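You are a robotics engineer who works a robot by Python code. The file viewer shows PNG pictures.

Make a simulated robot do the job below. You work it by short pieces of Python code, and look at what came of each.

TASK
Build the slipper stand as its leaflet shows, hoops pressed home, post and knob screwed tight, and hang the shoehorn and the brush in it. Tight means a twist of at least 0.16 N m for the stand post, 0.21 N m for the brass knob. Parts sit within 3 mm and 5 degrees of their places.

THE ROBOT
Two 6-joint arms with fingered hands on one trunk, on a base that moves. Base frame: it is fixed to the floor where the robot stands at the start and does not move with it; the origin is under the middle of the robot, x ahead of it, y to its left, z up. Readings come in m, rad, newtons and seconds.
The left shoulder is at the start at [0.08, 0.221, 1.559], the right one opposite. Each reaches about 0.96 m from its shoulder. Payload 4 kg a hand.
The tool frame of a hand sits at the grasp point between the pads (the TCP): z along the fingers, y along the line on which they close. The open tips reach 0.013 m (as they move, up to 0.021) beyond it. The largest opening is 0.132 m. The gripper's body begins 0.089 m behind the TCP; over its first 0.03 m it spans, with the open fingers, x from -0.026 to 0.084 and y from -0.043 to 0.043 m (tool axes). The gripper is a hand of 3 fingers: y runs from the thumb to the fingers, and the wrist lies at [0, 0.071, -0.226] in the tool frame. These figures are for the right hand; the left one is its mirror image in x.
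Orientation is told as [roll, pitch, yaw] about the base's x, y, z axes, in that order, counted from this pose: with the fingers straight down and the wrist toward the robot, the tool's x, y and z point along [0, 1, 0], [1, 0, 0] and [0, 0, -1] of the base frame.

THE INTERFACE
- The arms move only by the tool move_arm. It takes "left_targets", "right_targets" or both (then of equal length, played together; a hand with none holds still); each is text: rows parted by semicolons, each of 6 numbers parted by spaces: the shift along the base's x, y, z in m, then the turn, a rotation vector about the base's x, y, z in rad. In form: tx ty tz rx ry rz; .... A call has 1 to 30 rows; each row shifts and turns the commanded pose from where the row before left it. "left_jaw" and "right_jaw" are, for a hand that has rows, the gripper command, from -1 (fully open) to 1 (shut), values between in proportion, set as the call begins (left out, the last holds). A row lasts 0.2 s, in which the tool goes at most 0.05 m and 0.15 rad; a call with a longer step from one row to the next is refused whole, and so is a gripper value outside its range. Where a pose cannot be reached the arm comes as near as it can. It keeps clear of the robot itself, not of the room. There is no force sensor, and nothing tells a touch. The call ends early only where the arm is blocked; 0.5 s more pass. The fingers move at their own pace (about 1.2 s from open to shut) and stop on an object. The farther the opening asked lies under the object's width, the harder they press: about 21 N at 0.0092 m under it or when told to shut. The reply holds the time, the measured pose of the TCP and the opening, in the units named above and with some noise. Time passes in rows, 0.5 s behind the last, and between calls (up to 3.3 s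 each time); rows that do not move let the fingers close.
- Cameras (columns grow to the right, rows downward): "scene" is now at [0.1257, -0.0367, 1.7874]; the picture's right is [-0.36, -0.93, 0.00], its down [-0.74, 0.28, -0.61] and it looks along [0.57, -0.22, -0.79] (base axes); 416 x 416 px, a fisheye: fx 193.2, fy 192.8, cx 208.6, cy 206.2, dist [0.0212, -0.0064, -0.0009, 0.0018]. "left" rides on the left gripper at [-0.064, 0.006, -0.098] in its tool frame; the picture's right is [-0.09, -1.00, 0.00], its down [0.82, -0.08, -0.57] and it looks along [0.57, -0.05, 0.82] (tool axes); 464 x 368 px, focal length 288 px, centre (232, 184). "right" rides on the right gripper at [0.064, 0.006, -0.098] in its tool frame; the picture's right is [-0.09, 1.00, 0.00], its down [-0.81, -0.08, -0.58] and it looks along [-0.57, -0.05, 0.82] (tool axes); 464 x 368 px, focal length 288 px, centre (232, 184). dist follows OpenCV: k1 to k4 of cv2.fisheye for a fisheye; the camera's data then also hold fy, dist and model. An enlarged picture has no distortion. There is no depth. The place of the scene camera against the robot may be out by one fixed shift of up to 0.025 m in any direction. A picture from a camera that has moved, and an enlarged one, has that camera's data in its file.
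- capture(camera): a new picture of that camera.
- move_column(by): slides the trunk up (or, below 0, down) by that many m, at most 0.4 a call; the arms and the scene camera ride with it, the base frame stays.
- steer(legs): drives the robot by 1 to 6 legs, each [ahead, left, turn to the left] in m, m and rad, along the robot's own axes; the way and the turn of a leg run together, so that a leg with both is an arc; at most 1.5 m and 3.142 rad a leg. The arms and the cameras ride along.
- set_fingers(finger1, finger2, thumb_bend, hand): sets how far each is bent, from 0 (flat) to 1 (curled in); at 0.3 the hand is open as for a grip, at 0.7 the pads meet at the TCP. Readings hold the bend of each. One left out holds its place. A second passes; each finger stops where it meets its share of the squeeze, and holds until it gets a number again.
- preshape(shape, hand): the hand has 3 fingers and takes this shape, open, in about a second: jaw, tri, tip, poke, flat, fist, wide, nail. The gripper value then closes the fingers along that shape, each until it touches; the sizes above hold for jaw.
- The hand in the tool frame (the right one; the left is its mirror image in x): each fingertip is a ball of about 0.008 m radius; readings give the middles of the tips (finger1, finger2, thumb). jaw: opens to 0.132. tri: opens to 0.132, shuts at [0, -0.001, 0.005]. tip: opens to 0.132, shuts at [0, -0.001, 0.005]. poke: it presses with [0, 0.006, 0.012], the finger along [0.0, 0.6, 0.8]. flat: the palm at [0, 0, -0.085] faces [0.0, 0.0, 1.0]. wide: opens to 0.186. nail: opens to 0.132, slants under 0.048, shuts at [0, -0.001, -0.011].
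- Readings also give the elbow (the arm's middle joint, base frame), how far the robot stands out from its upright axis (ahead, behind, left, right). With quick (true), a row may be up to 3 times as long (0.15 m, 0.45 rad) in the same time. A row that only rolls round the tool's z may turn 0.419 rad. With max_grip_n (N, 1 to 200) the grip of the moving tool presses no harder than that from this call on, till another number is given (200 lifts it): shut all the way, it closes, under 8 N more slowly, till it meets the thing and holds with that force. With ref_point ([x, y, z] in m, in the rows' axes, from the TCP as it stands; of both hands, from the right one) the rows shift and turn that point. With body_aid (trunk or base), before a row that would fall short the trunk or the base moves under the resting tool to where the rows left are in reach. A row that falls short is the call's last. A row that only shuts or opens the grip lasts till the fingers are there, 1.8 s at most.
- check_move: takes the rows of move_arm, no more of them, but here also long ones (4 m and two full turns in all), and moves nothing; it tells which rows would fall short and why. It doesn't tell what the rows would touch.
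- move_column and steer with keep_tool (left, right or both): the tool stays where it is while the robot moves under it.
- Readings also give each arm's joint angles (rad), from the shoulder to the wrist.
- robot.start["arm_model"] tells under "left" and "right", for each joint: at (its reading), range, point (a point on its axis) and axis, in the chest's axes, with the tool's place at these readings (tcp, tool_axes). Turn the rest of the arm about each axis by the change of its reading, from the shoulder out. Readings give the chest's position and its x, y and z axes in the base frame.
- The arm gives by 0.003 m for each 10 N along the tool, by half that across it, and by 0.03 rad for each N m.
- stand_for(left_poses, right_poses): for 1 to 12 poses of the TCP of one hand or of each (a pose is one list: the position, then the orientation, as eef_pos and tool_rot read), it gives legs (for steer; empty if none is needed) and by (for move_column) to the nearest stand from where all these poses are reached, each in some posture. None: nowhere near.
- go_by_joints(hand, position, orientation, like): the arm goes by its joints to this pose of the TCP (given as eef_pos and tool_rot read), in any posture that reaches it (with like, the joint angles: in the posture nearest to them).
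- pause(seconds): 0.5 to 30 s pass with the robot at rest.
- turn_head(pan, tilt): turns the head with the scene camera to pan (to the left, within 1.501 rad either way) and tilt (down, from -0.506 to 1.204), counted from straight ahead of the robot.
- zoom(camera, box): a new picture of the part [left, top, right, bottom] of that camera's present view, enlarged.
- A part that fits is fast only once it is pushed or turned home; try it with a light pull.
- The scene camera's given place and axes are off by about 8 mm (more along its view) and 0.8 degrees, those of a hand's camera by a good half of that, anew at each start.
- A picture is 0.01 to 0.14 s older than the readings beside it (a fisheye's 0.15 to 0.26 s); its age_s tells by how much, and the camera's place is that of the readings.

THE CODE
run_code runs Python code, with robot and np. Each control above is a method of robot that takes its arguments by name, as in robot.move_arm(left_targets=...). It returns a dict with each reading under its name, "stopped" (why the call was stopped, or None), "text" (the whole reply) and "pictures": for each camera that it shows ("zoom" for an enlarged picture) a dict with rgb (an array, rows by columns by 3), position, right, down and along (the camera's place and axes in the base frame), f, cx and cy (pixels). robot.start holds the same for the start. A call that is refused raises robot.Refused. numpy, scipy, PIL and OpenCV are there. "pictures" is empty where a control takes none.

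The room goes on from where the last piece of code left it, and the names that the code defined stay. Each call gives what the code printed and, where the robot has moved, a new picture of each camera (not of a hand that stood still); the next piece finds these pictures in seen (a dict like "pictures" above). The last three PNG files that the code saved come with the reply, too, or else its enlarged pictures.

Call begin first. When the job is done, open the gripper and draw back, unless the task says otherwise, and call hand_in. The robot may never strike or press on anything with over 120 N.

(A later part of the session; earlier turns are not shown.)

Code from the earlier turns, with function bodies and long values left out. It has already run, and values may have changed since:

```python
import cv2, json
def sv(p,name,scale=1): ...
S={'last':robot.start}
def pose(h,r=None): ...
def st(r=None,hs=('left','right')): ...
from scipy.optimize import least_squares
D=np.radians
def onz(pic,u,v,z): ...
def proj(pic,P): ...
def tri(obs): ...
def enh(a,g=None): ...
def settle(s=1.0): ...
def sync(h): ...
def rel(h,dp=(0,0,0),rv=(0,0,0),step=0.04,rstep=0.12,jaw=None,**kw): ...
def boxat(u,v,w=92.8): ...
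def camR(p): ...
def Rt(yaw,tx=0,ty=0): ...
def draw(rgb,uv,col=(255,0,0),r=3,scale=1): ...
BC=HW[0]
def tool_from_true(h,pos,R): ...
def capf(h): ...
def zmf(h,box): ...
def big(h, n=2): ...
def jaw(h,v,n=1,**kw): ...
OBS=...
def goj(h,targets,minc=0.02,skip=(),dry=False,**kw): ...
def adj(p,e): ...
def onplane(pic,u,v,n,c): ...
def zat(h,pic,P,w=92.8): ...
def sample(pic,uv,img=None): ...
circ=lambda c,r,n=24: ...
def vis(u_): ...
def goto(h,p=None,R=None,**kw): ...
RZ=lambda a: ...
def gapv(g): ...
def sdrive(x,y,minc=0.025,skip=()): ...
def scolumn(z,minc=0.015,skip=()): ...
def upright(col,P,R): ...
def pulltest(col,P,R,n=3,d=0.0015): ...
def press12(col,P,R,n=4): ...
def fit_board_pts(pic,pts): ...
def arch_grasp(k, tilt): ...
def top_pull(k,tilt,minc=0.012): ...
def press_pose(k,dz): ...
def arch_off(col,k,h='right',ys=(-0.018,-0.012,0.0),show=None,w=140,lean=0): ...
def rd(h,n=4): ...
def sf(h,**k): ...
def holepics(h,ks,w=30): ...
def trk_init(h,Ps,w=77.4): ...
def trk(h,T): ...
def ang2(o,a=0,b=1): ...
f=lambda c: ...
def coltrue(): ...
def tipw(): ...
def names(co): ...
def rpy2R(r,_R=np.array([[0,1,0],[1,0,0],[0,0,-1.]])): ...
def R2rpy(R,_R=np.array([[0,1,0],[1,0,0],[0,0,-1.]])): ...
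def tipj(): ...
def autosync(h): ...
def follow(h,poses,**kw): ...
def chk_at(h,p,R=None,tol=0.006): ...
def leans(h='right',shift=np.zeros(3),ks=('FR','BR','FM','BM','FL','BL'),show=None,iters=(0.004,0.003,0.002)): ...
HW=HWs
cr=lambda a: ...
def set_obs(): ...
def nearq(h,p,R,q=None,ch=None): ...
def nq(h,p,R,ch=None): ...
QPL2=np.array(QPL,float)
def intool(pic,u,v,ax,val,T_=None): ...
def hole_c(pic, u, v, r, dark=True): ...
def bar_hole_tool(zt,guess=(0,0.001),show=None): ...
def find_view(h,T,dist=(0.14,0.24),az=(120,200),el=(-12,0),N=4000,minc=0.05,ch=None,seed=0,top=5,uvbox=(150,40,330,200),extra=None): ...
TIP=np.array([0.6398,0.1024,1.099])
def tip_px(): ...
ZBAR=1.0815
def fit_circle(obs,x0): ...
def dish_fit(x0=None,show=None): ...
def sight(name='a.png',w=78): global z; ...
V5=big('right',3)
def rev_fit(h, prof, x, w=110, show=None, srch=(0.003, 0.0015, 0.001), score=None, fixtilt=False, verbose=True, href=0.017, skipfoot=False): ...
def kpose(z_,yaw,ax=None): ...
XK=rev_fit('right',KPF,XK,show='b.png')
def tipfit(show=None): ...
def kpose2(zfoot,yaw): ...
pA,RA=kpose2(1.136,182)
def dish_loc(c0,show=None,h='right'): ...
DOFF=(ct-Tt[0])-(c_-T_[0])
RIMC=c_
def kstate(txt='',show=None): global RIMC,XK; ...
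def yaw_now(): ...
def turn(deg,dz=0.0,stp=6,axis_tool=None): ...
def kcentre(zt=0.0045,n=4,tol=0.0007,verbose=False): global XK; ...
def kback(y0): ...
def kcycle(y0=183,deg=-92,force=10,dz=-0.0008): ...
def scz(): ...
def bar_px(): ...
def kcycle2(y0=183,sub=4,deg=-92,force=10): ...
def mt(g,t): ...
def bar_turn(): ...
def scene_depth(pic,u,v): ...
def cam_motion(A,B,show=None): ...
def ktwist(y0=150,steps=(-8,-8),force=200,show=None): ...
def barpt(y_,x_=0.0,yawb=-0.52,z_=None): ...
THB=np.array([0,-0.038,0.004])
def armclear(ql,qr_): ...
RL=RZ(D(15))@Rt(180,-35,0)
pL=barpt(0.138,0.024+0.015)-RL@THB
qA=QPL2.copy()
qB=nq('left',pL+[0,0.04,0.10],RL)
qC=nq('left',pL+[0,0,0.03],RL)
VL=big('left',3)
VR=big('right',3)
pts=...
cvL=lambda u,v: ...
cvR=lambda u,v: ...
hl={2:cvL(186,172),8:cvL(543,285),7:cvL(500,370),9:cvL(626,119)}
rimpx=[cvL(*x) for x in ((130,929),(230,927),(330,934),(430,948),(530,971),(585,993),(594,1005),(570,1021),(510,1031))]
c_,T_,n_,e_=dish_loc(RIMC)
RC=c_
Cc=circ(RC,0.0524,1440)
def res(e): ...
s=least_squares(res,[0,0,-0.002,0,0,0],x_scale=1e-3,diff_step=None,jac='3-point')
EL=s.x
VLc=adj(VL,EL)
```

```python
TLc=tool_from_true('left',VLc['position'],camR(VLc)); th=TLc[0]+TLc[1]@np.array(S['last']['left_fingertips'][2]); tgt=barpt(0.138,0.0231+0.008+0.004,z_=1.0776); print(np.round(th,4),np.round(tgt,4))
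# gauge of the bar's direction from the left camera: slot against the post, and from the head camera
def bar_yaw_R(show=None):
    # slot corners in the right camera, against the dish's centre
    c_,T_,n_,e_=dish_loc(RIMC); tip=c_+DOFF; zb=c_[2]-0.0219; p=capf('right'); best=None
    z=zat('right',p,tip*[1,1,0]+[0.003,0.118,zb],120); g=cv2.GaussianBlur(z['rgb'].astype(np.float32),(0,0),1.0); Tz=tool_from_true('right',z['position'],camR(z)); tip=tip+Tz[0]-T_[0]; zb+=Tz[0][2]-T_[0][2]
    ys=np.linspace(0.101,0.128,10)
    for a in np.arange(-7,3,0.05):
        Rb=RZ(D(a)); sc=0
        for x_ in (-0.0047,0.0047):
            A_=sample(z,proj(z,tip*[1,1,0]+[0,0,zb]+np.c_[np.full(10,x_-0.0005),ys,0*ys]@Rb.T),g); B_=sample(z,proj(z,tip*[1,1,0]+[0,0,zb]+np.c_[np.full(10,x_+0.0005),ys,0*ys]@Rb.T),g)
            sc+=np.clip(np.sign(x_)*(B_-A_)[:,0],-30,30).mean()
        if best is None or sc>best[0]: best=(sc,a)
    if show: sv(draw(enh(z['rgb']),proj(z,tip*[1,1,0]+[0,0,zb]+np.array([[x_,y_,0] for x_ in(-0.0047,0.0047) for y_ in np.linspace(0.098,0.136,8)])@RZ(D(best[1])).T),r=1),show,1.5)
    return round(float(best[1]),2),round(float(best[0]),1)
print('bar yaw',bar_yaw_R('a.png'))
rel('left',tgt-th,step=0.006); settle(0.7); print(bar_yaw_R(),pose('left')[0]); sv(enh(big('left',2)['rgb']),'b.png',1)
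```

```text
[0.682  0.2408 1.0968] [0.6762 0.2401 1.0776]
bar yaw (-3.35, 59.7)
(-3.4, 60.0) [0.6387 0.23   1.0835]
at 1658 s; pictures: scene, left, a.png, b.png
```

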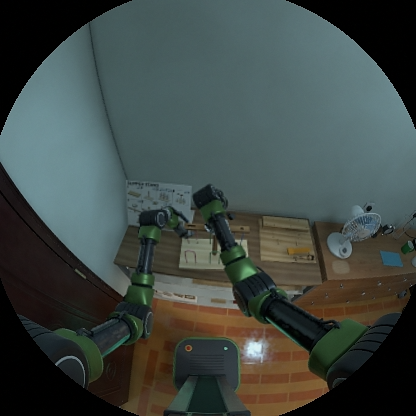

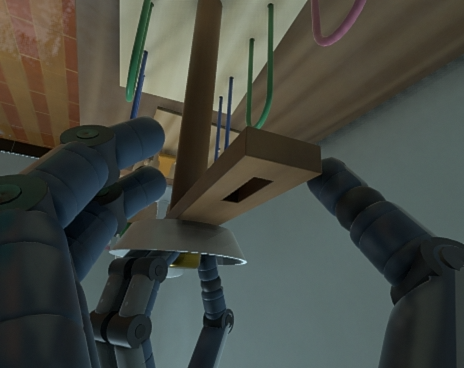

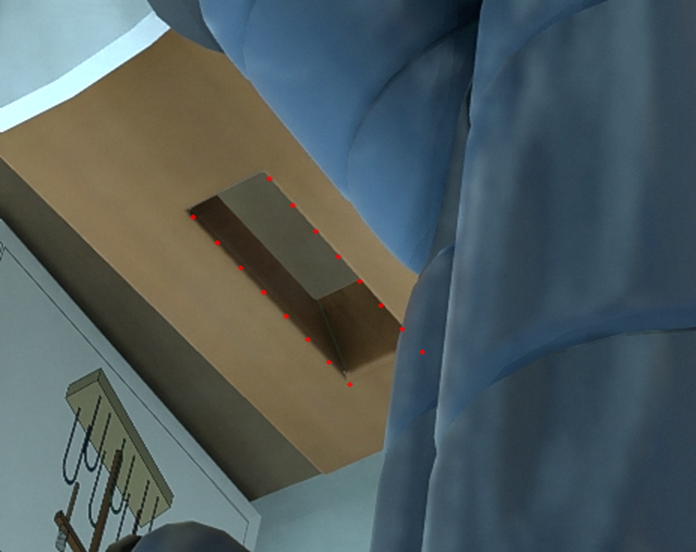

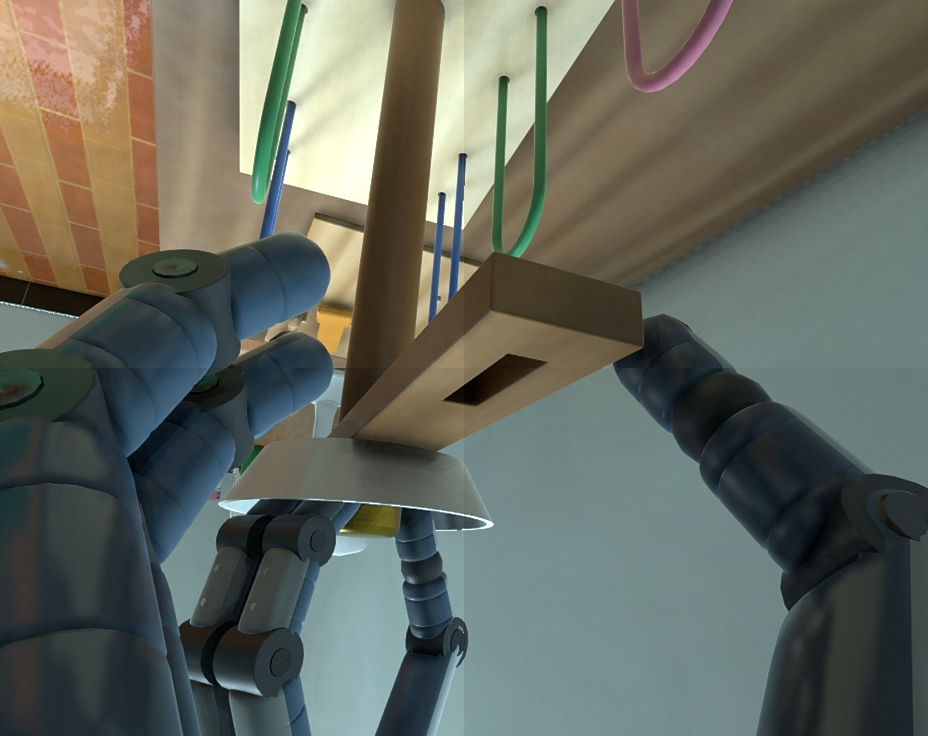

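```python
p0=pose('left')[0]; rel('left',[-0.004,0,-0.001],step=0.003); settle(0.6); by=bar_yaw_R(); print(by,np.round((pose('left')[0]-p0)*1000,1))
for i in range(6):
    if by[0]>-1.0: break
    d=float(np.clip(D(-0.7-by[0])*0.138,0.0012,0.002)); rel('left',[-d,0,0]); settle(0.6); by=bar_yaw_R('a.png'); print(by,np.round((pose('left')[0]-p0)*1000,1),S['last']['left_fingertips'][2])
kstate(''); sv(enh(big('left',2)['rgb']),'b.png',1)
```

```text
(-3.2, 60.0) [-3.6  0.1 -1.4]
(-2.75, 58.8) [-5.  -1.1 -1.7] [0.0005, -0.0388, 0.0038]
(-2.1, 56.3) [-7.9  0.1 -0.3] [-0.0003, -0.039, 0.0039]
(-1.2, 40.7) [-9.2  0.9 -1.9] [-0.0003, -0.039, 0.0039]
(-0.9, 30.5) [-11.4   0.2  -2. ] [-0.0001, -0.0396, 0.0043]
 tcp-tip [ 2.51 -0.59  6.26] knob mid-tip [0.21 0.67 1.97] in hand [0.4  2.57 4.3 ] gap 0.0411 91 0.05
at 1664 s; pictures: scene, left, a.png, b.png
```

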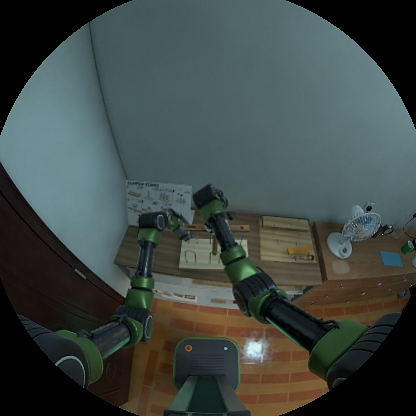

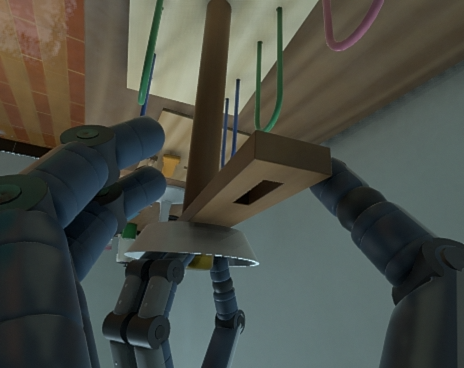

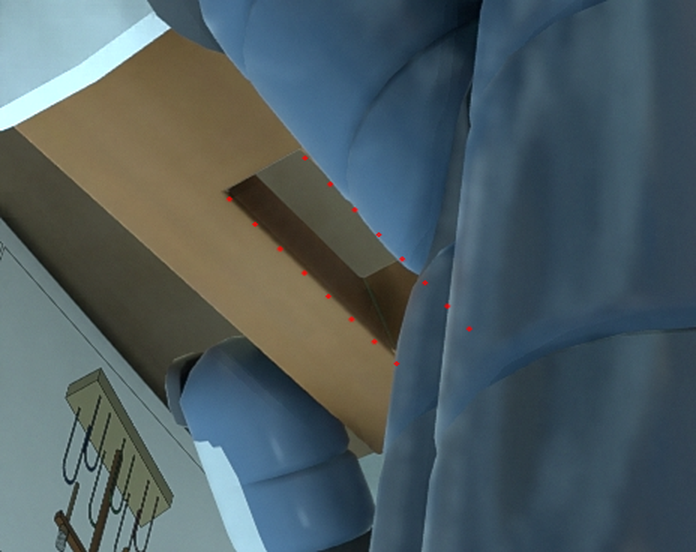

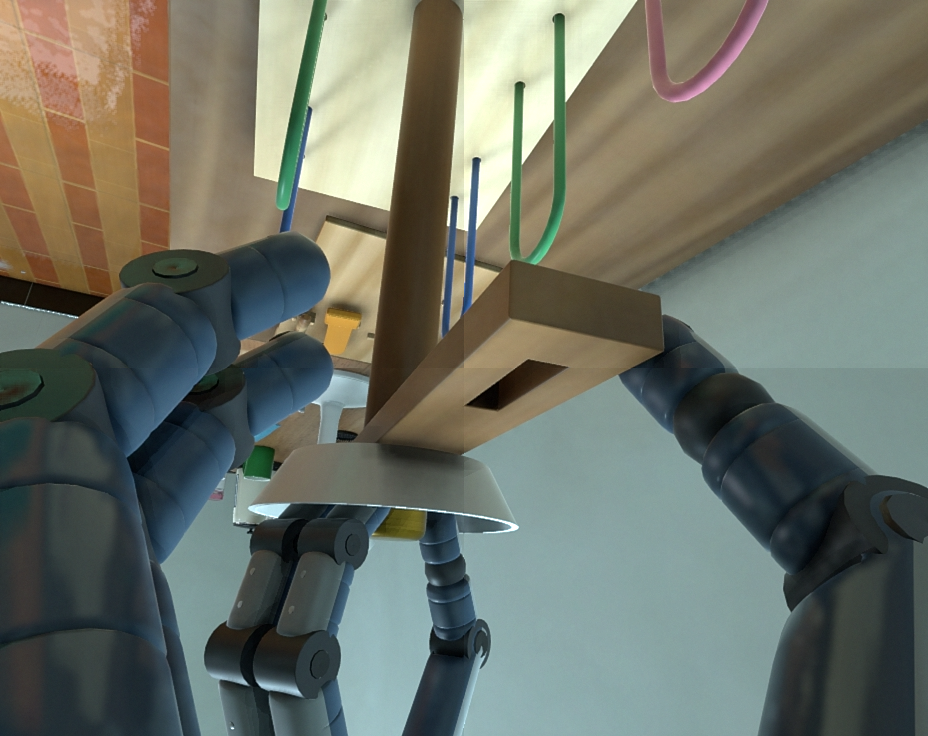

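```python
La,Lb=onz(V5,497,450,0.803),onz(V5,547,855,0.803); Ld=(Lb-La)/np.linalg.norm(Lb-La); Ln0=np.array([Ld[1],-Ld[0],0]); Lup=np.cos(D(17))*np.array([0,0,1.])+np.sin(D(17))*Ln0; Ln=np.cross(Ld,Lup); print(La,Lb,Ln)
def leaf_depth(pic,u,v):
    P=onplane(pic,u,v,Ln,Ln@La); a=(P-La)@Ld; b=(P-La)@Lup
    return P if 0.01<a<np.linalg.norm(Lb-La)-0.005 and 0.005<b<0.29 and (P-pic['position'])@pic['along']>0 else None
def cam_motion(A,B,show=None):
    ga,gb=[cv2.GaussianBlur(cv2.cvtColor(x['rgb'],cv2.COLOR_RGB2GRAY).astype(np.float32),(0,0),1.0) for x in (A,B)]
    nz=lambda g:np.clip(128+250*(g-cv2.GaussianBlur(g,(0,0),12))/(cv2.GaussianBlur(g,(0,0),12)+10),0,255).astype(np.uint8)
    ga,gb=nz(ga),nz(gb); m=np.full(ga.shape,255,np.uint8)
    for x in (464,928): m[:,x-14:x+14]=0
    m[:800]=0
    pts=cv2.goodFeaturesToTrack(ga,400,0.03,8,mask=m,blockSize=7); p2,ok,er=cv2.calcOpticalFlowPyrLK(ga,gb,pts,None,winSize=(21,21),maxLevel=3)
    Ps=[];Q=[]
    for p1_,p2_,o_ in zip(pts[:,0],p2[:,0],ok[:,0]):
        P=leaf_depth(A,p1_[0]+0.5,p1_[1]+0.5)
        if o_ and P is not None: Ps.append(P); Q.append(p2_+0.5)
    Ps=np.array(Ps); Q=np.array(Q); cA,cB=A['dish'],B['dish']; cw=A['position']+camR(A)@cA
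    def res(e):
        q=adj(A,e); return np.r_[(proj(q,Ps)-Q).ravel()/0.3,np.tile((camR(q).T@(cw-q['position'])-cB)/0.0001,3)]
    s=least_squares(res,np.zeros(6),x_scale=1e-3,loss='soft_l1'); s=least_squares(res,s.x,x_scale=1e-3,loss='cauchy')
    inl=np.abs(s.fun[:2*len(Ps)].reshape(-1,2)).max(1)<3; sd=np.sqrt(np.diag(np.linalg.pinv(s.jac.T@s.jac)))
    if show: sv(draw(draw(enh(B['rgb']),Q[inl],(0,255,0),3),Q[~inl],r=3),show,0.7)
    return s.x,sd,int(inl.sum()),len(Ps),np.round(s.fun[-3:]*0.1,2)
def snap():
    A_=big('right',3); c_,T_,n_,e_=dish_loc(RIMC); ct=T_[1].T@(c_-T_[0]); TA=tool_from_true('right',A_['position'],camR(A_)); A_['dish']=camR(A_).T@(TA[0]+TA[1]@ct-A_['position']); return A_
BBOX=boxat(240,150,200)
def bar_L():
    # bar's end in the (still) left camera: shift in mm along x against the reference
    g=zmf('left',BBOX)['rgb'].astype(np.float32); (a,ca),(b,cb)=mt(g,TBL),mt(g,TBS); d=(a-PBL)-(b-PBS); return round(float(-np.degrees(d[0]*0.125/(287.5*464/200)/0.135)),2)
zb_=zmf('left',BBOX); sv(enh(zb_['rgb']),'b.png',1.5)
A0=snap(); A1=snap(); print(cam_motion(A0,A1,'a.png'))
```

```text
[0.7871 0.2606 0.803 ] [0.8374 0.6783 0.803 ] [ 0.9494 -0.1144 -0.2924]
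(array([ 0., -0., -0., -0., -0.,  0.]), array([0.0001, 0.    , 0.0001, 0.0001, 0.0002, 0.0001]), 160, 160, array([-0., -0., -0.]))
at 1664 s; pictures: b.png, a.png
```

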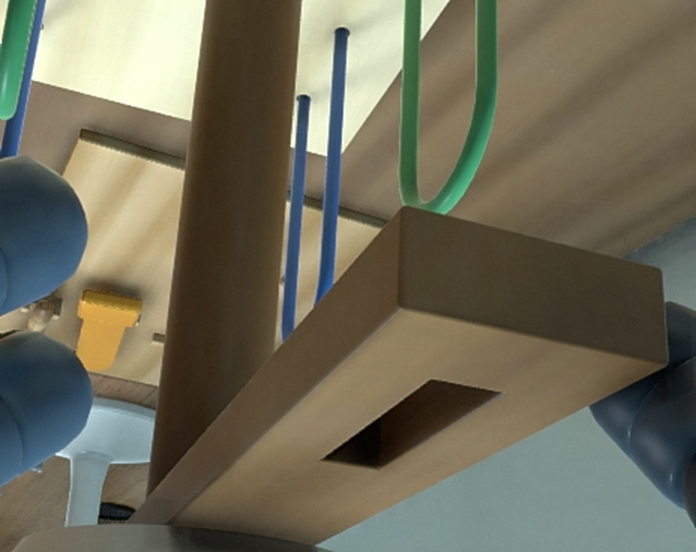

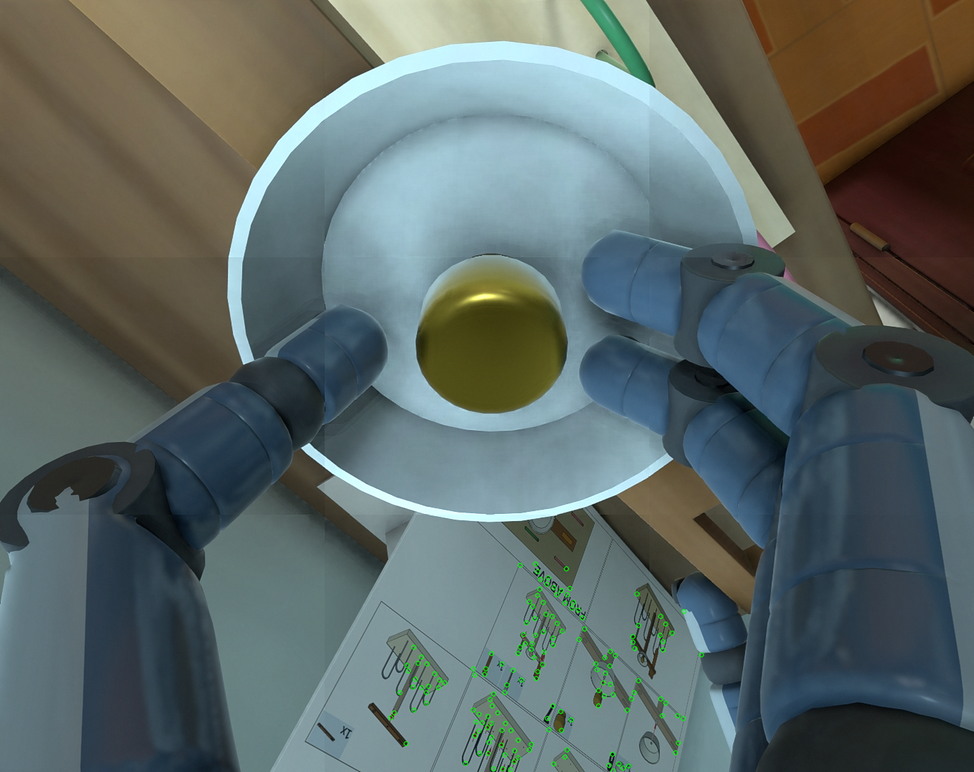

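```python
gb_=zb_['rgb'].astype(np.float32); TBL=gb_[243:320,210:342]; PBL=np.array([210,243])
def bar_L():
    a,ca=mt(zmf('left',BBOX)['rgb'].astype(np.float32),TBL); d=a-PBL; return round(float(-np.degrees(d[0]/4.8/118))*1.0,2)
def ktwist(y0=160,steps=(-8,-8),force=200,show=None,lim=-1.2,meas=True):
    kback(y0); ok=kcentre(); jaw('right',1.0,max_grip_n=force); settle(0.5); g0=S['last']['right_finger_gap']; ax=[XK[0],0.0024,0.0045]; log=[bar_L()]
    for d in steps:
        turn(d,0,stp=3,axis_tool=ax); settle(0.5); bt=bar_L(); log.append((round(float(yaw_now()),1),bt))
        if bt<lim: break
    ra=S['last']; A_=snap(); sf('right',finger1=0.58,finger2=0.58,thumb_bend=0.58); settle(0.5); B_=snap(); rb=S['last']
    e,sd,n,m,rs=cam_motion(A_,B_,show); print('grip',g0,log,'\n  spring mrad',np.round(e[3:]*1000,1),'mm',np.round(e[:3]*1000,1),n,m,rs,'=> %.2f N m'%(-e[5]/0.03),'read',ra['right_tool_rot'][2],rb['right_tool_rot'][2],ra['right_fingertips'],ra['left_fingertips'][2])
    jaw('right',gapv(0.040)); kstate('  '); print('   bar',bar_L())
print(bar_L()); ktwist(160,(-6,-6,-6),show='a.png')
```

```text
-0.0
grip 0.0232 [0.06, (153.8, 0.04), (148.1, 0.26), (142.0, 0.13)] 
  spring mrad [-0.3  0.4 -3.8] mm [-0.8 -0.3  1. ] 155 158 [-0.01 -0.03 -0.05] => 0.13 N m read 2.478 2.473 [[0.0122, 0.0172, 0.005], [-0.0121, 0.0172, 0.0046], [-0.0004, -0.0198, 0.0031]] [-0.0002, -0.039, 0.0037]
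   tcp-tip [ 0.85 -0.88  6.26] knob mid-tip [0.23 0.68 2.09] in hand [-0.85  1.46  4.17] gap 0.0397 90 0.05
   bar -0.09
at 1676 s; pictures: scene, a.png
```

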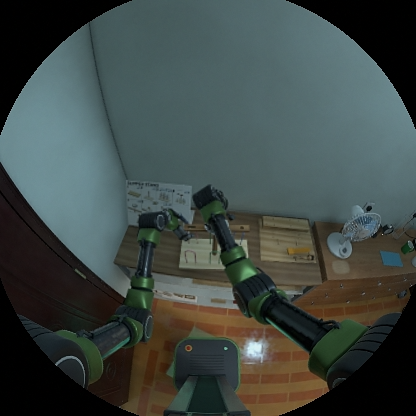

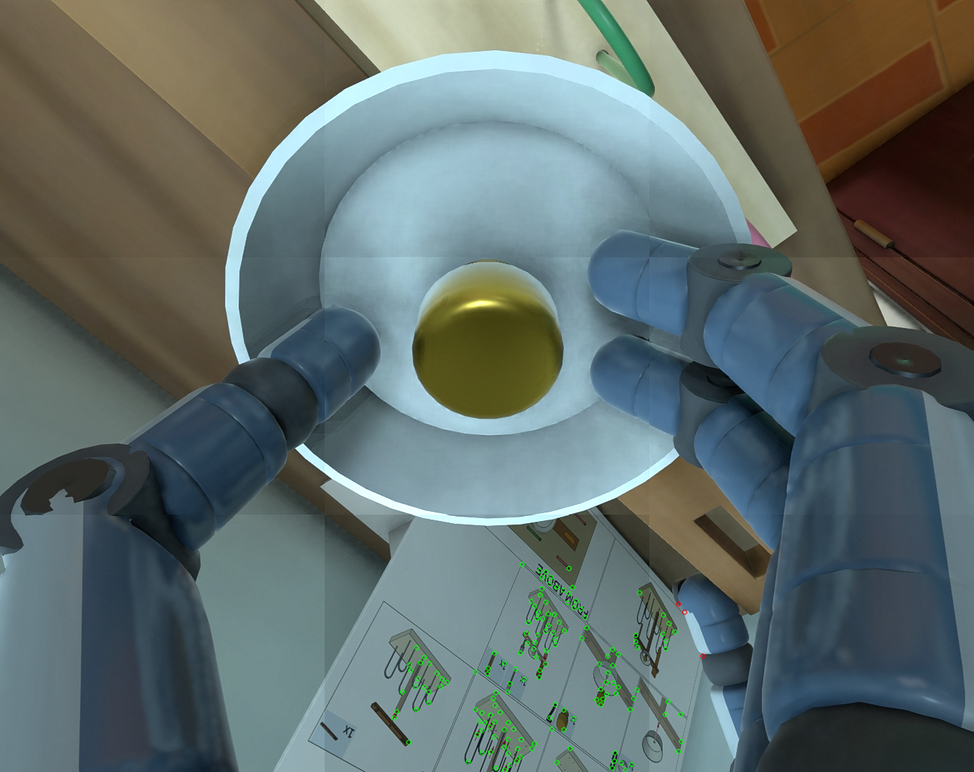

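```python
ktwist(166,(-8,-8,-8),show='a.png')
```

```text
grip 0.0224 [0.21, (158.1, -0.0), (150.5, -0.07), (142.7, 0.01)] 
  spring mrad [ 1.   0.6 -6.1] mm [-1.1  0.   0.8] 161 162 [ 0.12 -0.07  0.01] => 0.20 N m read 2.49 2.48 [[0.0119, 0.018, 0.0052], [-0.0117, 0.0185, 0.005], [-0.0003, -0.0195, 0.0032]] [0.0005, -0.0393, 0.0049]
   tcp-tip [ 1.61 -0.97  7.23] knob mid-tip [0.21 0.6  2.04] in hand [-0.36  2.09  5.17] gap 0.0401 92 0.06
   bar 0.05
at 1691 s; pictures: scene, a.png
```

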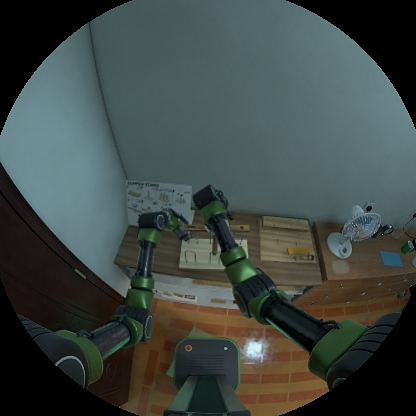

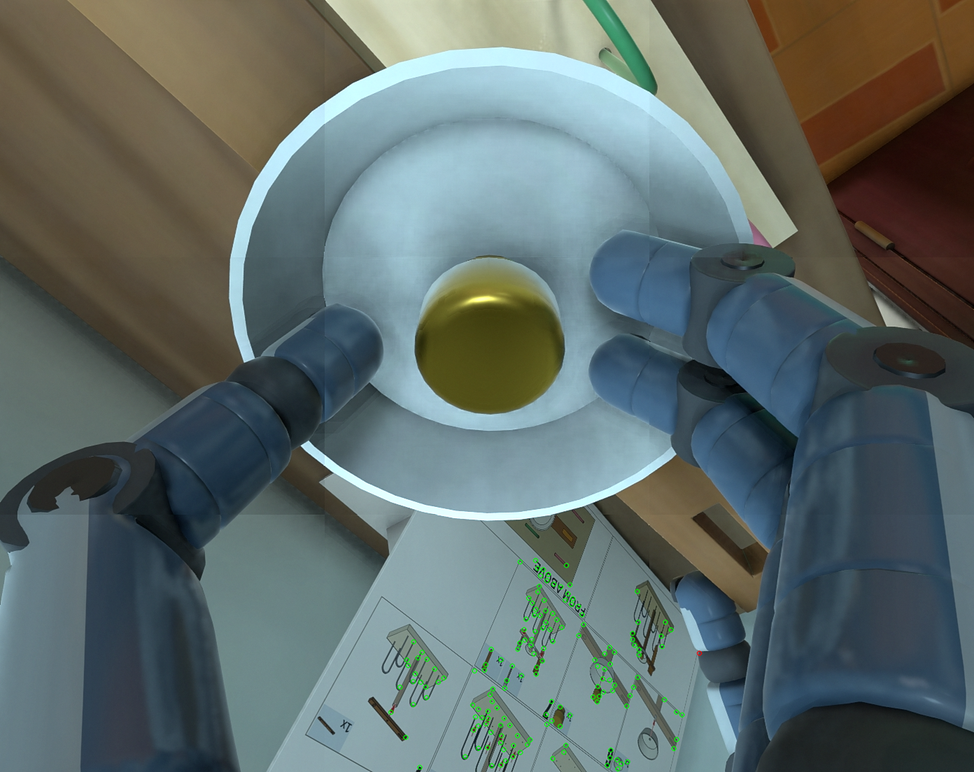

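```python
ktwist(166,(-12,-12),show='a.png'); ktwist(166,(-12,-12),show='a.png')
```

```text
grip 0.0227 [0.19, (154.2, -0.02), (142.3, 0.08)] 
  spring mrad [ 1.   1.4 -7.9] mm [-1.  -0.2  1.2] 155 155 [ 0.25 -0.01 -0.05] => 0.26 N m read 2.484 2.475 [[0.0119, 0.0176, 0.0036], [-0.0121, 0.0174, 0.0042], [-0.0009, -0.018, 0.0022]] [-0.0004, -0.0386, 0.0029]
   tcp-tip [ 1.68 -1.96  6.15] knob mid-tip [0.22 0.68 2.05] in hand [-1.19  2.79  4.08] gap 0.0393 91 0.05
   bar 0.02
grip 0.0233 [0.18, (154.4, -0.0), (142.6, -0.19)] 
  spring mrad [ 0.4  2.  -8.1] mm [0.  1.1 1.6] 159 161 [ 0.6   0.04 -0.48] => 0.27 N m read 2.489 2.481 [[0.011, 0.0173, 0.0051], [-0.0119, 0.0193, 0.0046], [-0.0002, -0.0177, 0.0031]] [0.0001, -0.0395, 0.0044]
   tcp-tip [ 0.81 -1.55  8.42] knob mid-tip [0.21 0.63 2.1 ] in hand [-1.34  1.79  6.33] gap 0.0405 91 0.06
   bar 0.1
at 1715 s; pictures: scene, a.png
```

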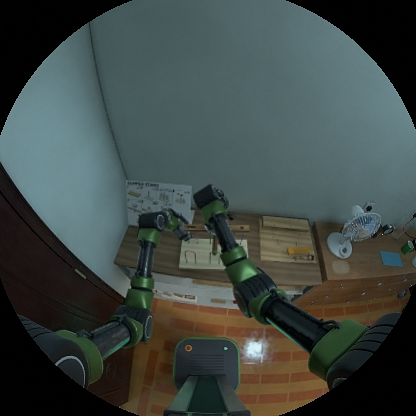

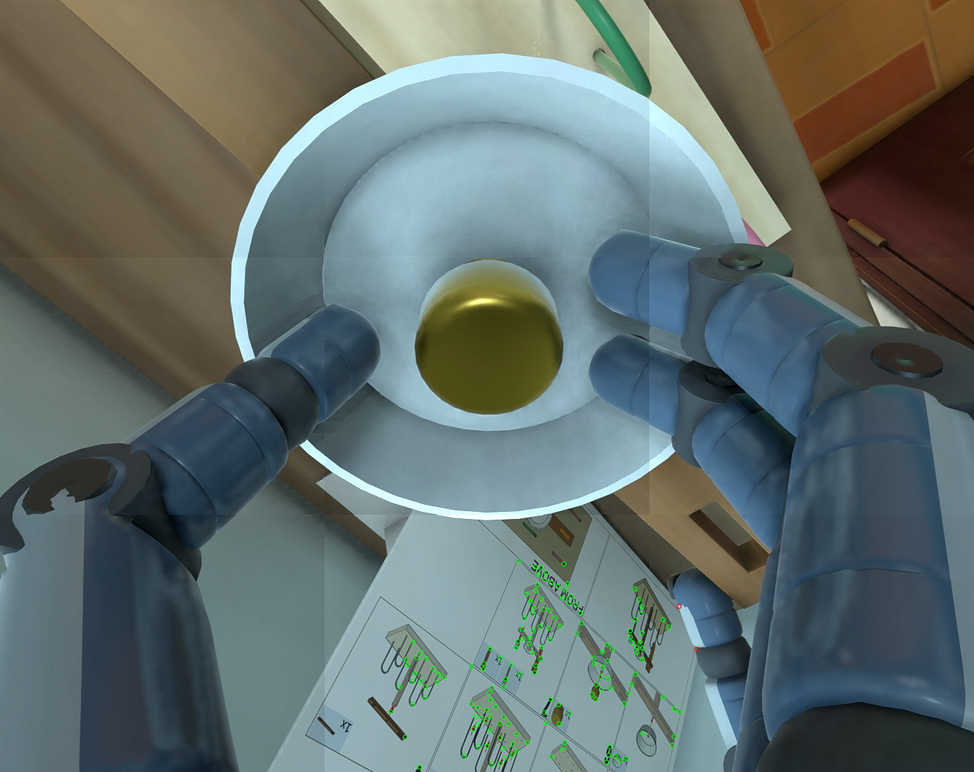

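```python
ktwist(166,(-12,-12),show='a.png'); ktwist(160,(-8,-8),show='a.png')
```

```text
grip 0.0234 [0.15, (154.4, -0.04), (142.6, -0.27)] 
  spring mrad [  1.3  -0.6 -11.9] mm [0.2 1.2 1.4] 154 157 [ 0.35  0.09 -0.05] => 0.40 N m read 2.488 2.477 [[0.0117, 0.0176, 0.005], [-0.0124, 0.0175, 0.0037], [0.0009, -0.0177, 0.0035]] [0.0002, -0.0389, 0.004]
   tcp-tip [ 2.86 -0.65  6.01] knob mid-tip [0.24 0.68 2.01] in hand [0.57 2.9  3.99] gap 0.04 92 0.06
   bar 0.04
grip 0.0228 [0.18, (152.5, -0.03), (144.3, -0.19)] 
  spring mrad [ 0.7  1.6 -6.9] mm [-0.6  1.6  1.5] 172 172 [ 0.67  0.02 -0.06] => 0.23 N m read 2.519 2.511 [[0.0116, 0.0186, 0.0054], [-0.0116, 0.0191, 0.0043], [-0.0004, -0.0177, 0.0033]] [-0.0002, -0.0395, 0.0041]
   tcp-tip [ 1.89 -0.46  6.62] knob mid-tip [0.32 0.7  1.91] in hand [0.   1.96 4.71] gap 0.0389 93 0.05
   bar 0.09
at 1734 s; pictures: scene, a.png
```

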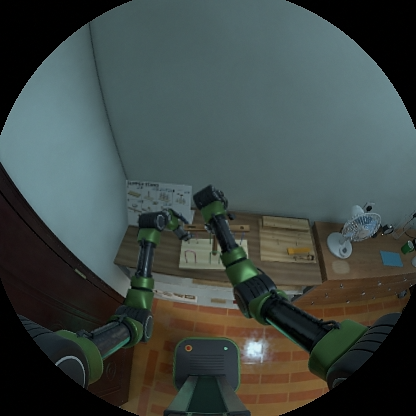

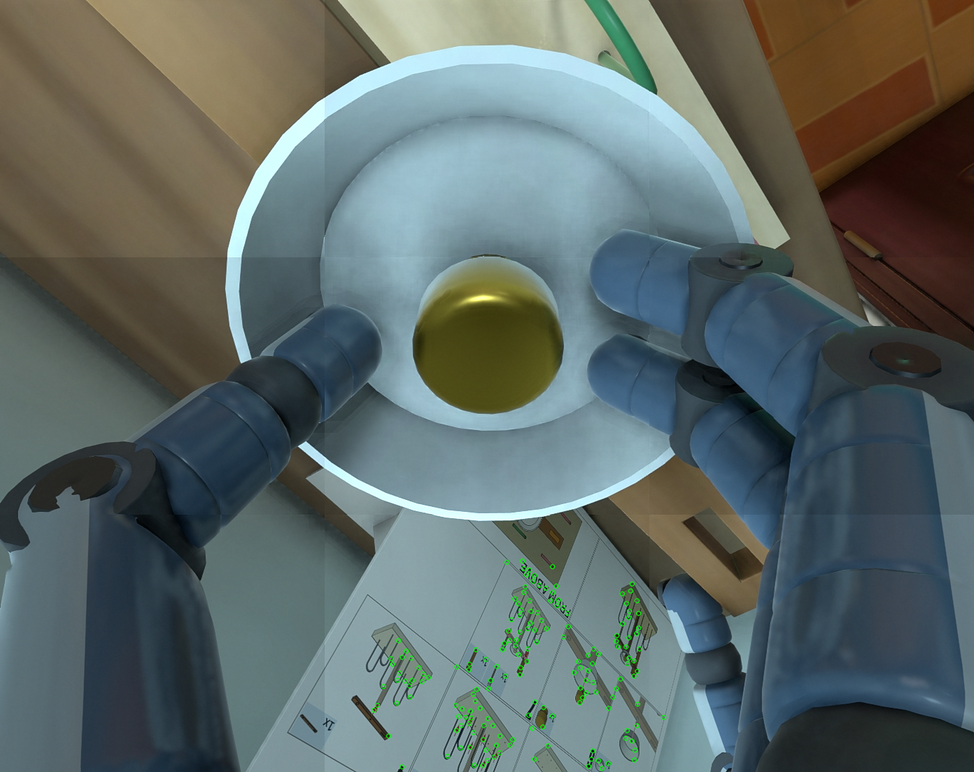

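```python
rel('left',[0.012,0,0],step=0.004); settle(0.5); rel('left',[0,0.02,0.05],step=0.012); settle(0.5)
sync('right'); rel('right',[0,0,0.05],step=0.012); settle(0.5)
OBS['knob']=([BC[0]-0.016,BC[1]-0.016,1.08],[BC[0]+0.016,BC[1]+0.016,1.112],False)
print(goj('left',[nq('left',pL+[0,0.06,0.12],RL),qA]))
pA=np.array([0.643,-0.01,1.225]); RA=Rt(179.5); print(goj('right',[(pose('right')[0]+[0,0,0.03],Rt(160)),(pA,RA)])); settle(0.7); chk_at('right',pA,RA); jaw('right',gapv(0.1)); st()
V5=big('right',3); sv(enh(V5['rgb']),'a.png',1)
```

```text
left 17 rows {'bar': 0.056, 'arm': 0.09, 'dish': 0.094, 'leaf': 0.118} [ 0.2   0.7   2.1   0.3  -1.   -2.68]
True
no ik [ 0.643 -0.01   1.225]
False
Traceback (most recent call last):
  File "code242", line 5, in <module>
    pA=np.array([0.643,-0.01,1.225]); RA=Rt(179.5); print(goj('right',[(pose('right')[0]+[0,0,0.03],Rt(160)),(pA,RA)])); settle(0.7); chk_at('right',pA,RA); jaw('right',gapv(0.1)); st()
                                                                                                                                      ~~~~~~^^^^^^^^^^^^^^^
  File "code169", line 9, in chk_at
    if e>tol or a>0.03 or np.linalg.norm(pj-pm)>0.008: raise RuntimeError('%s not at target: %s vs %s, angle %.3f'%(h,pm,np.round(p,4),a))
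                                                       ^^^^^^^^^^^^^^^^^^^^^^^^^^^^^^^^^^^^^^^^^^^^^^^^^^^^^^^^^^^^^^^^^^^^^^^^^^^^^^^^^^^
RuntimeError: right not at target: [0.6441 0.1    1.1545] vs [ 0.643 -0.01   1.225], angle 0.622
at 1745 s; pictures: scene, right, left
```

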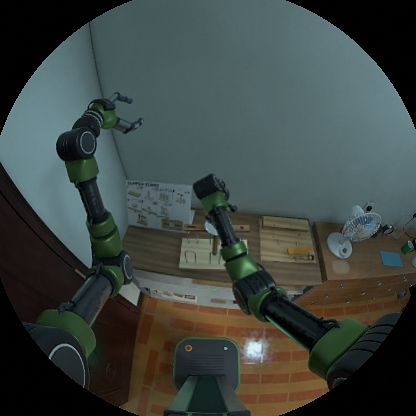

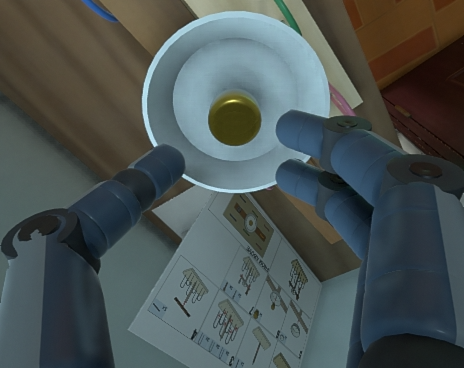

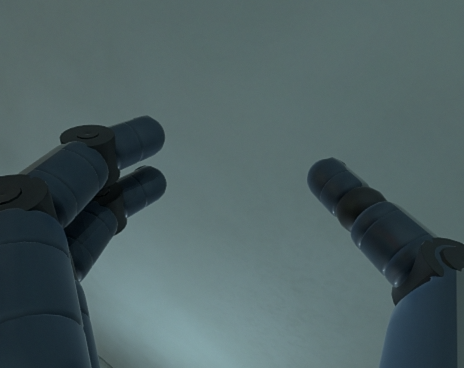

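```python
pA=np.array([0.643,0.0,1.225]); RA=Rt(170); print(goj('right',[(pose('right')[0]+[0,0,0.03],Rt(160)),(pA,RA)])); settle(0.7); chk_at('right',pA,RA); jaw('right',gapv(0.1)); st()
V5=big('right',3); sv(enh(V5['rgb']),'a.png',1)
```

```text
right 8 rows {'knob': 0.03, 'dish': 0.036, 'post': 0.042, 'bar': 0.059} [-0.18  0.55  1.66 -0.23 -1.55 -2.85]
True
left [0.6949, 0.3754, 1.6023] [0.986, 0.899, -2.474] gap 0.06 q [0.192, 0.702, 0.0, 2.114, 0.288, -1.011, -2.67]
right [0.6397, 0.0017, 1.2258] [0.004, -0.002, 2.968] gap 0.1014 q [-0.192, 0.543, 0.0, 1.686, -0.239, -1.564, -2.854]
t 1748.8 stopped None base [-0.0254, 0.1336, 0.006] chest [-0.0197, 0.1318, 1.5762]
at 1749 s; pictures: scene, right, a.png
```

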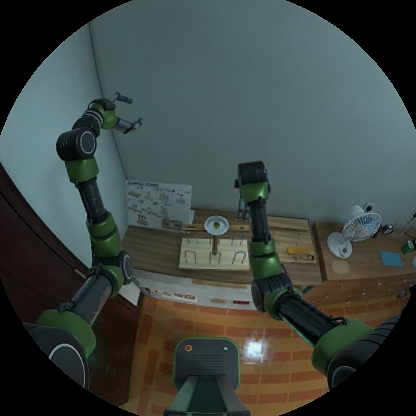

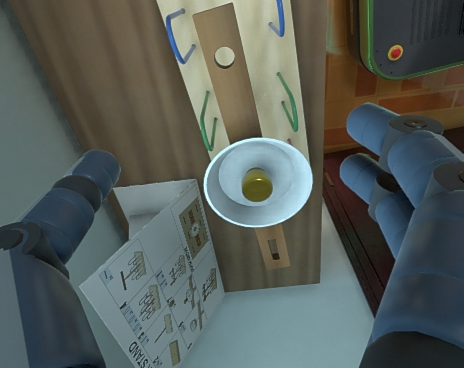

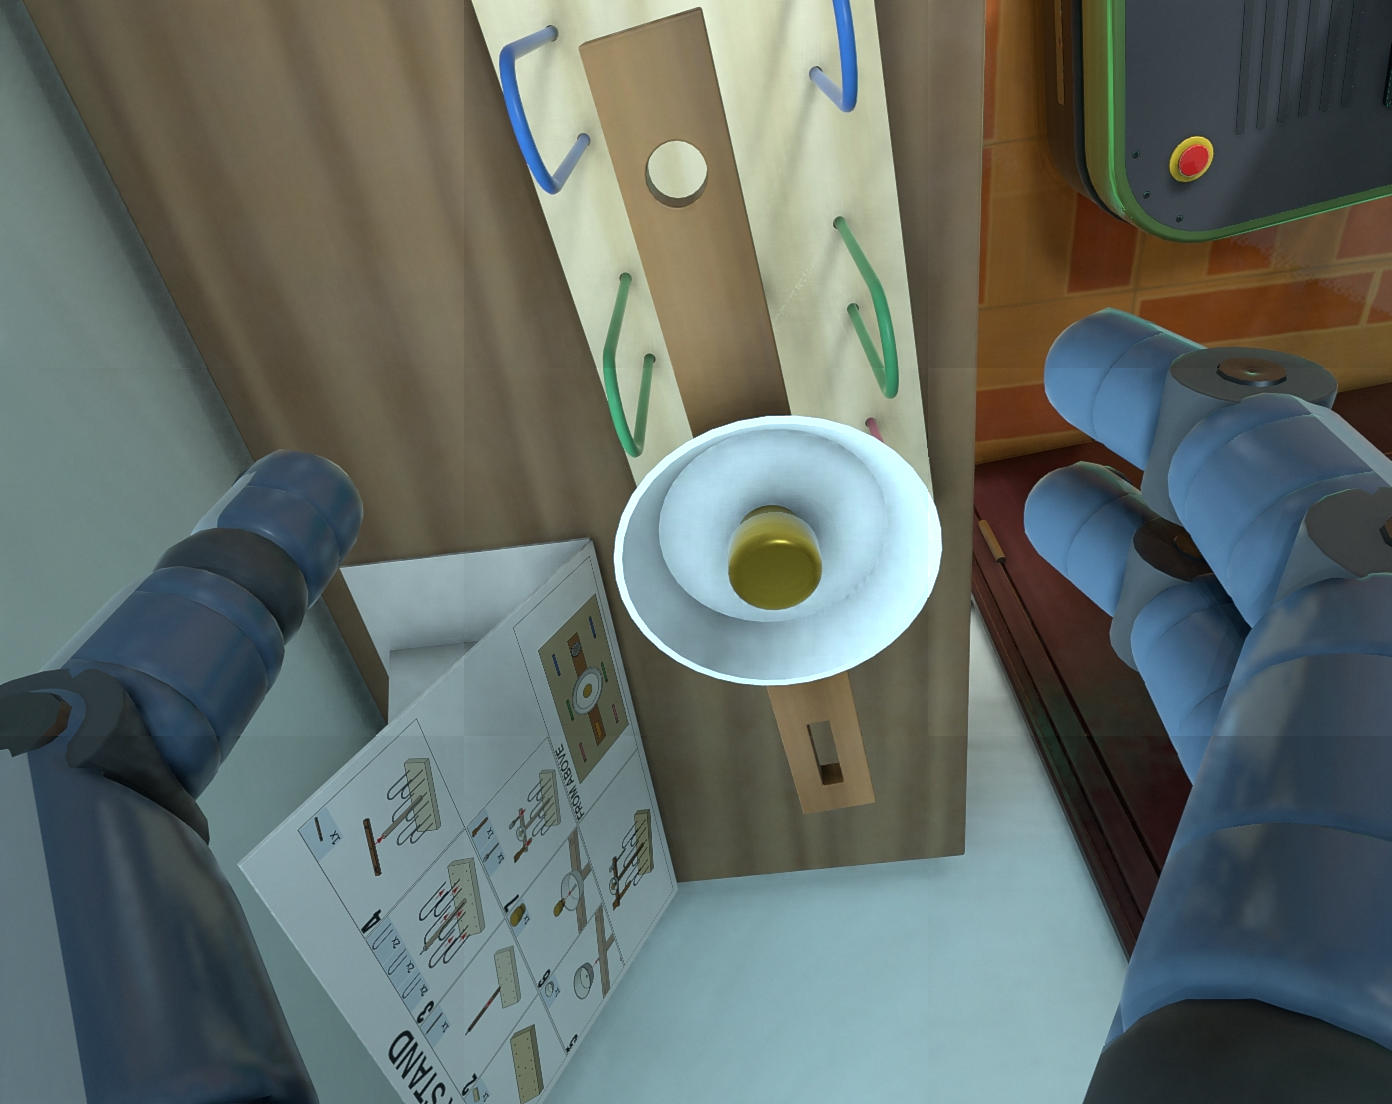

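```python
ZBAR=1.0822
Q={k:onz(V5,*uv,ZBAR) for k,uv in {'a1':(580,47),'a2':(702,11),'e1':(805,814),'e2':(875,802),'bh':(676.5,173.5),'s1':(806,724),'s2':(830,720),'s3':(821,786),'s4':(843,782),'bhl':(645,176),'bhr':(708,171)}.items()}
for k in Q: print(k,np.round(Q[k],4))
a_=(Q['e1']+Q['e2']-Q['a1']-Q['a2'])/2; print('bar yaw',np.degrees(np.arctan2(-a_[0],a_[1])),'len',np.linalg.norm(a_))
xb=fit_board_pts(V5,{7:(551,33),8:(584,140),9:(625,277),10:(650,358),2:(816,73),3:(839,222),4:(853,308),5:(870,423)}); print(np.degrees(xb[2]))
SLOTC=(Q['s1']+Q['s2']+Q['s3']+Q['s4'])/4; BHC=Q['bh']; print(SLOTC,BHC)
```

```text
a1 [ 0.6548 -0.0481  1.0822]
a2 [ 0.6233 -0.0477  1.0822]
e1 [0.6551 0.2556 1.0822]
e2 [0.624  0.2556 1.0822]
bh [ 0.6393 -0.0135  1.0822]
s1 [0.6443 0.2007 1.0822]
s2 [0.6345 0.2009 1.0822]
s3 [0.645  0.2392 1.0822]
s4 [0.6354 0.2391 1.0822]
bhl [ 0.6477 -0.0151  1.0822]
bhr [ 0.6309 -0.012   1.0822]
bar yaw -0.09931684419003133 len 0.3035485920317557
[ 0.6379  0.1031 -0.0087] [-0.7  0.6 -0.3  0.2 -0.3  0.6  0.1 -0.2  0.3  0.6  0.2  0.3  0.6 -0.1  0.1 -1.9]
-0.495881821248914
[0.6398 0.22   1.0822] [ 0.6393 -0.0135  1.0822]
at 1749 s; pictures: none, as the robot has not moved
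```

```python
pA=np.array([0.58,-0.0,1.20]); RA=Rt(174); print(nq('right',pA,RA)); print(goj('right',[(pA,RA)])); settle(0.5)
print(sdrive(0.06,-0.28),scolumn(1.38)); st()
pA=np.array([0.63,-0.45,0.93]); RA=Rt(170,-10,0); print(nq('right',pA,RA),goj('right',[(pA,RA)])); settle(0.7); chk_at('right',pA,RA)
V1=big('right',3); sv(enh(V1['rgb']),'a.png',1)
```

```text
[-0.1997  0.3732  0.      1.8744 -0.1966 -1.5728 -2.9001]
right 3 rows {'dish': 0.083, 'bar': 0.1, 'knob': 0.109, 'post': 0.119} [-0.2   0.37  1.87 -0.2  -1.57 -2.9 ]
True
sim {'r:dish': 0.095, 'r:bar': 0.101, 'r:knob': 0.123, 'r:post': 0.132}
sim {'l:dish': 0.115, 'r:fan': 0.12, 'l:bar': 0.143, 'r:tray': 0.144}
True True
left [0.7782, -0.0302, 1.4062] [0.988, 0.9, -2.469] gap 0.06 q [0.192, 0.703, 0.0, 2.112, 0.288, -1.011, -2.67]
right [0.6693, -0.4065, 1.0054] [-0.001, -0.001, 3.045] gap 0.1012 q [-0.201, 0.374, 0.0, 1.88, -0.197, -1.578, -2.902]
t 1757.9 stopped None base [0.0633, -0.2754, 0.004] chest [0.0654, -0.2767, 1.3785]
right 4 rows {'tray': 0.066, 'fan': 0.099, 'table': 0.103, 'rack': 0.131} [-0.21  0.2   1.88 -0.39 -1.43 -2.88]
[-0.2146  0.1951  0.      1.8794 -0.3919 -1.4327 -2.8782] True
at 1760 s; pictures: scene, right, left, a.png
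```

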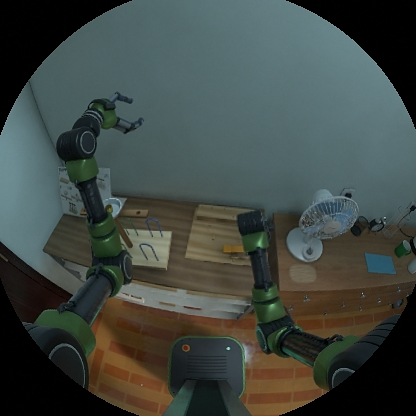

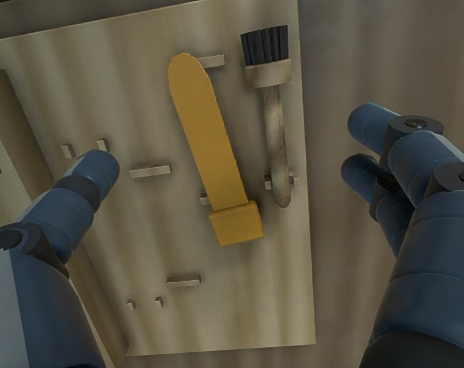

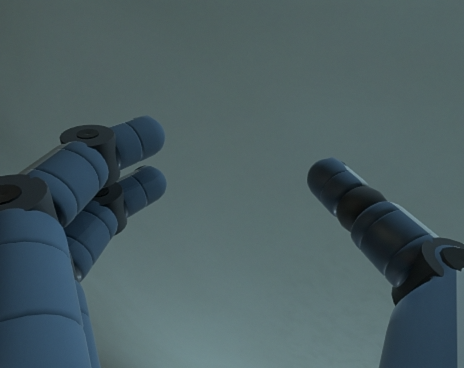

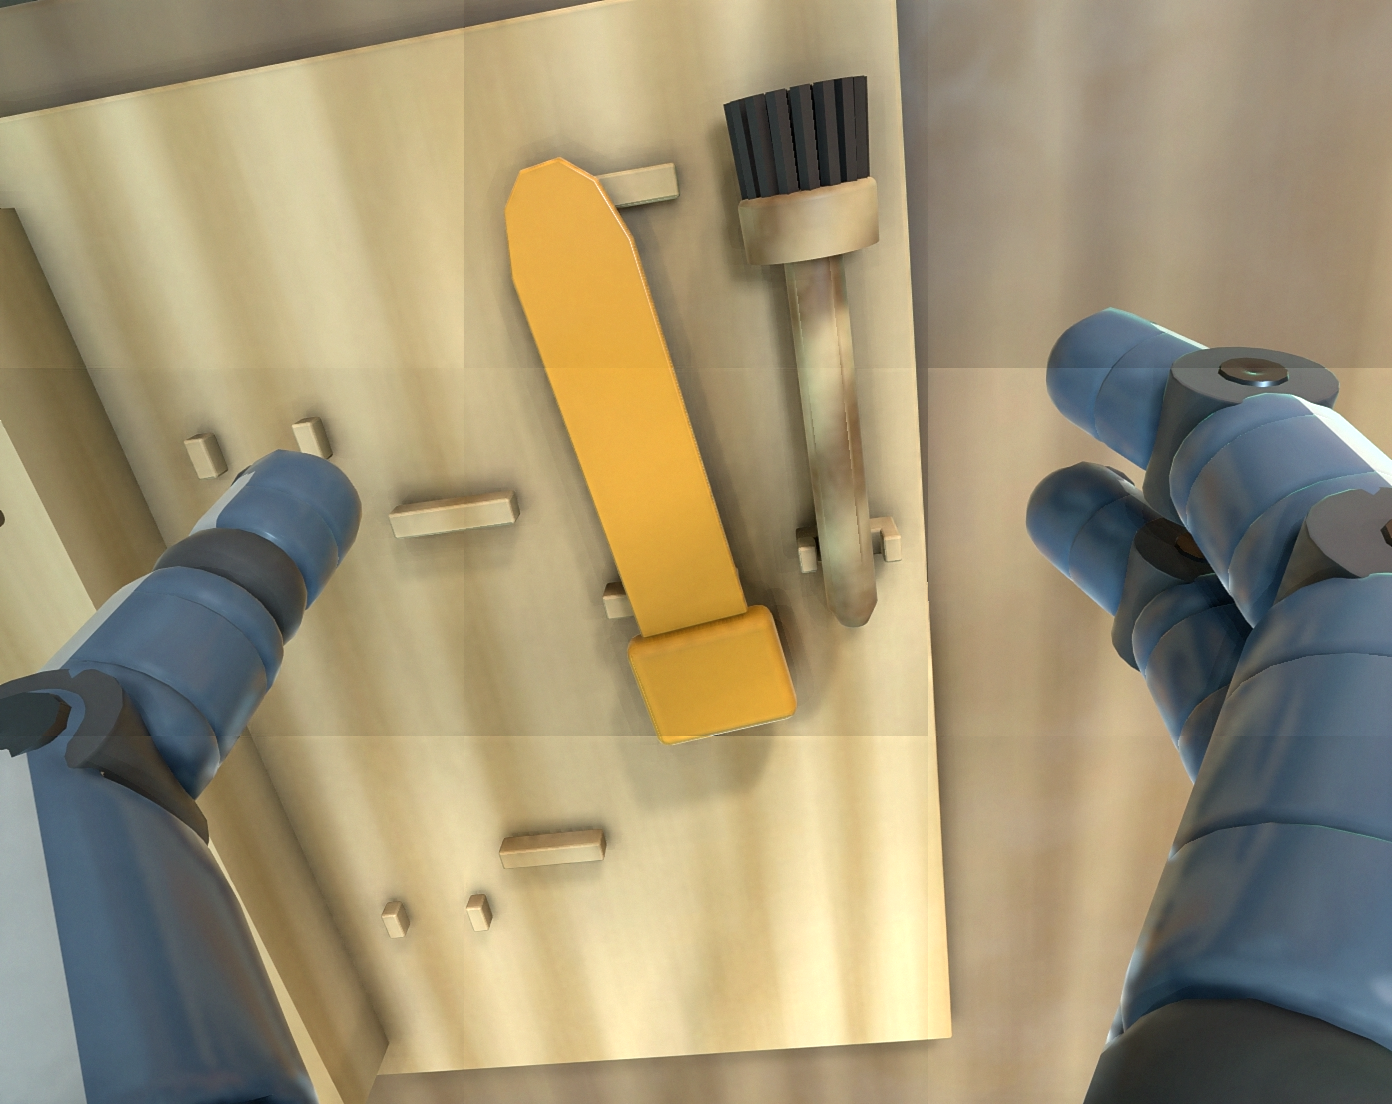

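```python
pA=np.array([0.545,-0.46,0.895]); RA=Rt(170,0,-25); print(nq('right',pA,RA),goj('right',[(pA,RA)])); settle(0.7); chk_at('right',pA,RA)
V2=big('right',3); sv(enh(V2['rgb']),'a.png',1); print(V2['position'])
```

```text
right 6 rows {'tray': 0.027, 'table': 0.053, 'fan': 0.077, 'cab': 0.127} [-0.18 -0.35  2.19 -0.41 -0.78 -2.62]
[-0.1809 -0.3462  0.      2.1932 -0.4114 -0.7809 -2.6192] True
[ 0.4835 -0.5216  0.982 ]
at 1762 s; pictures: scene, right, a.png
```

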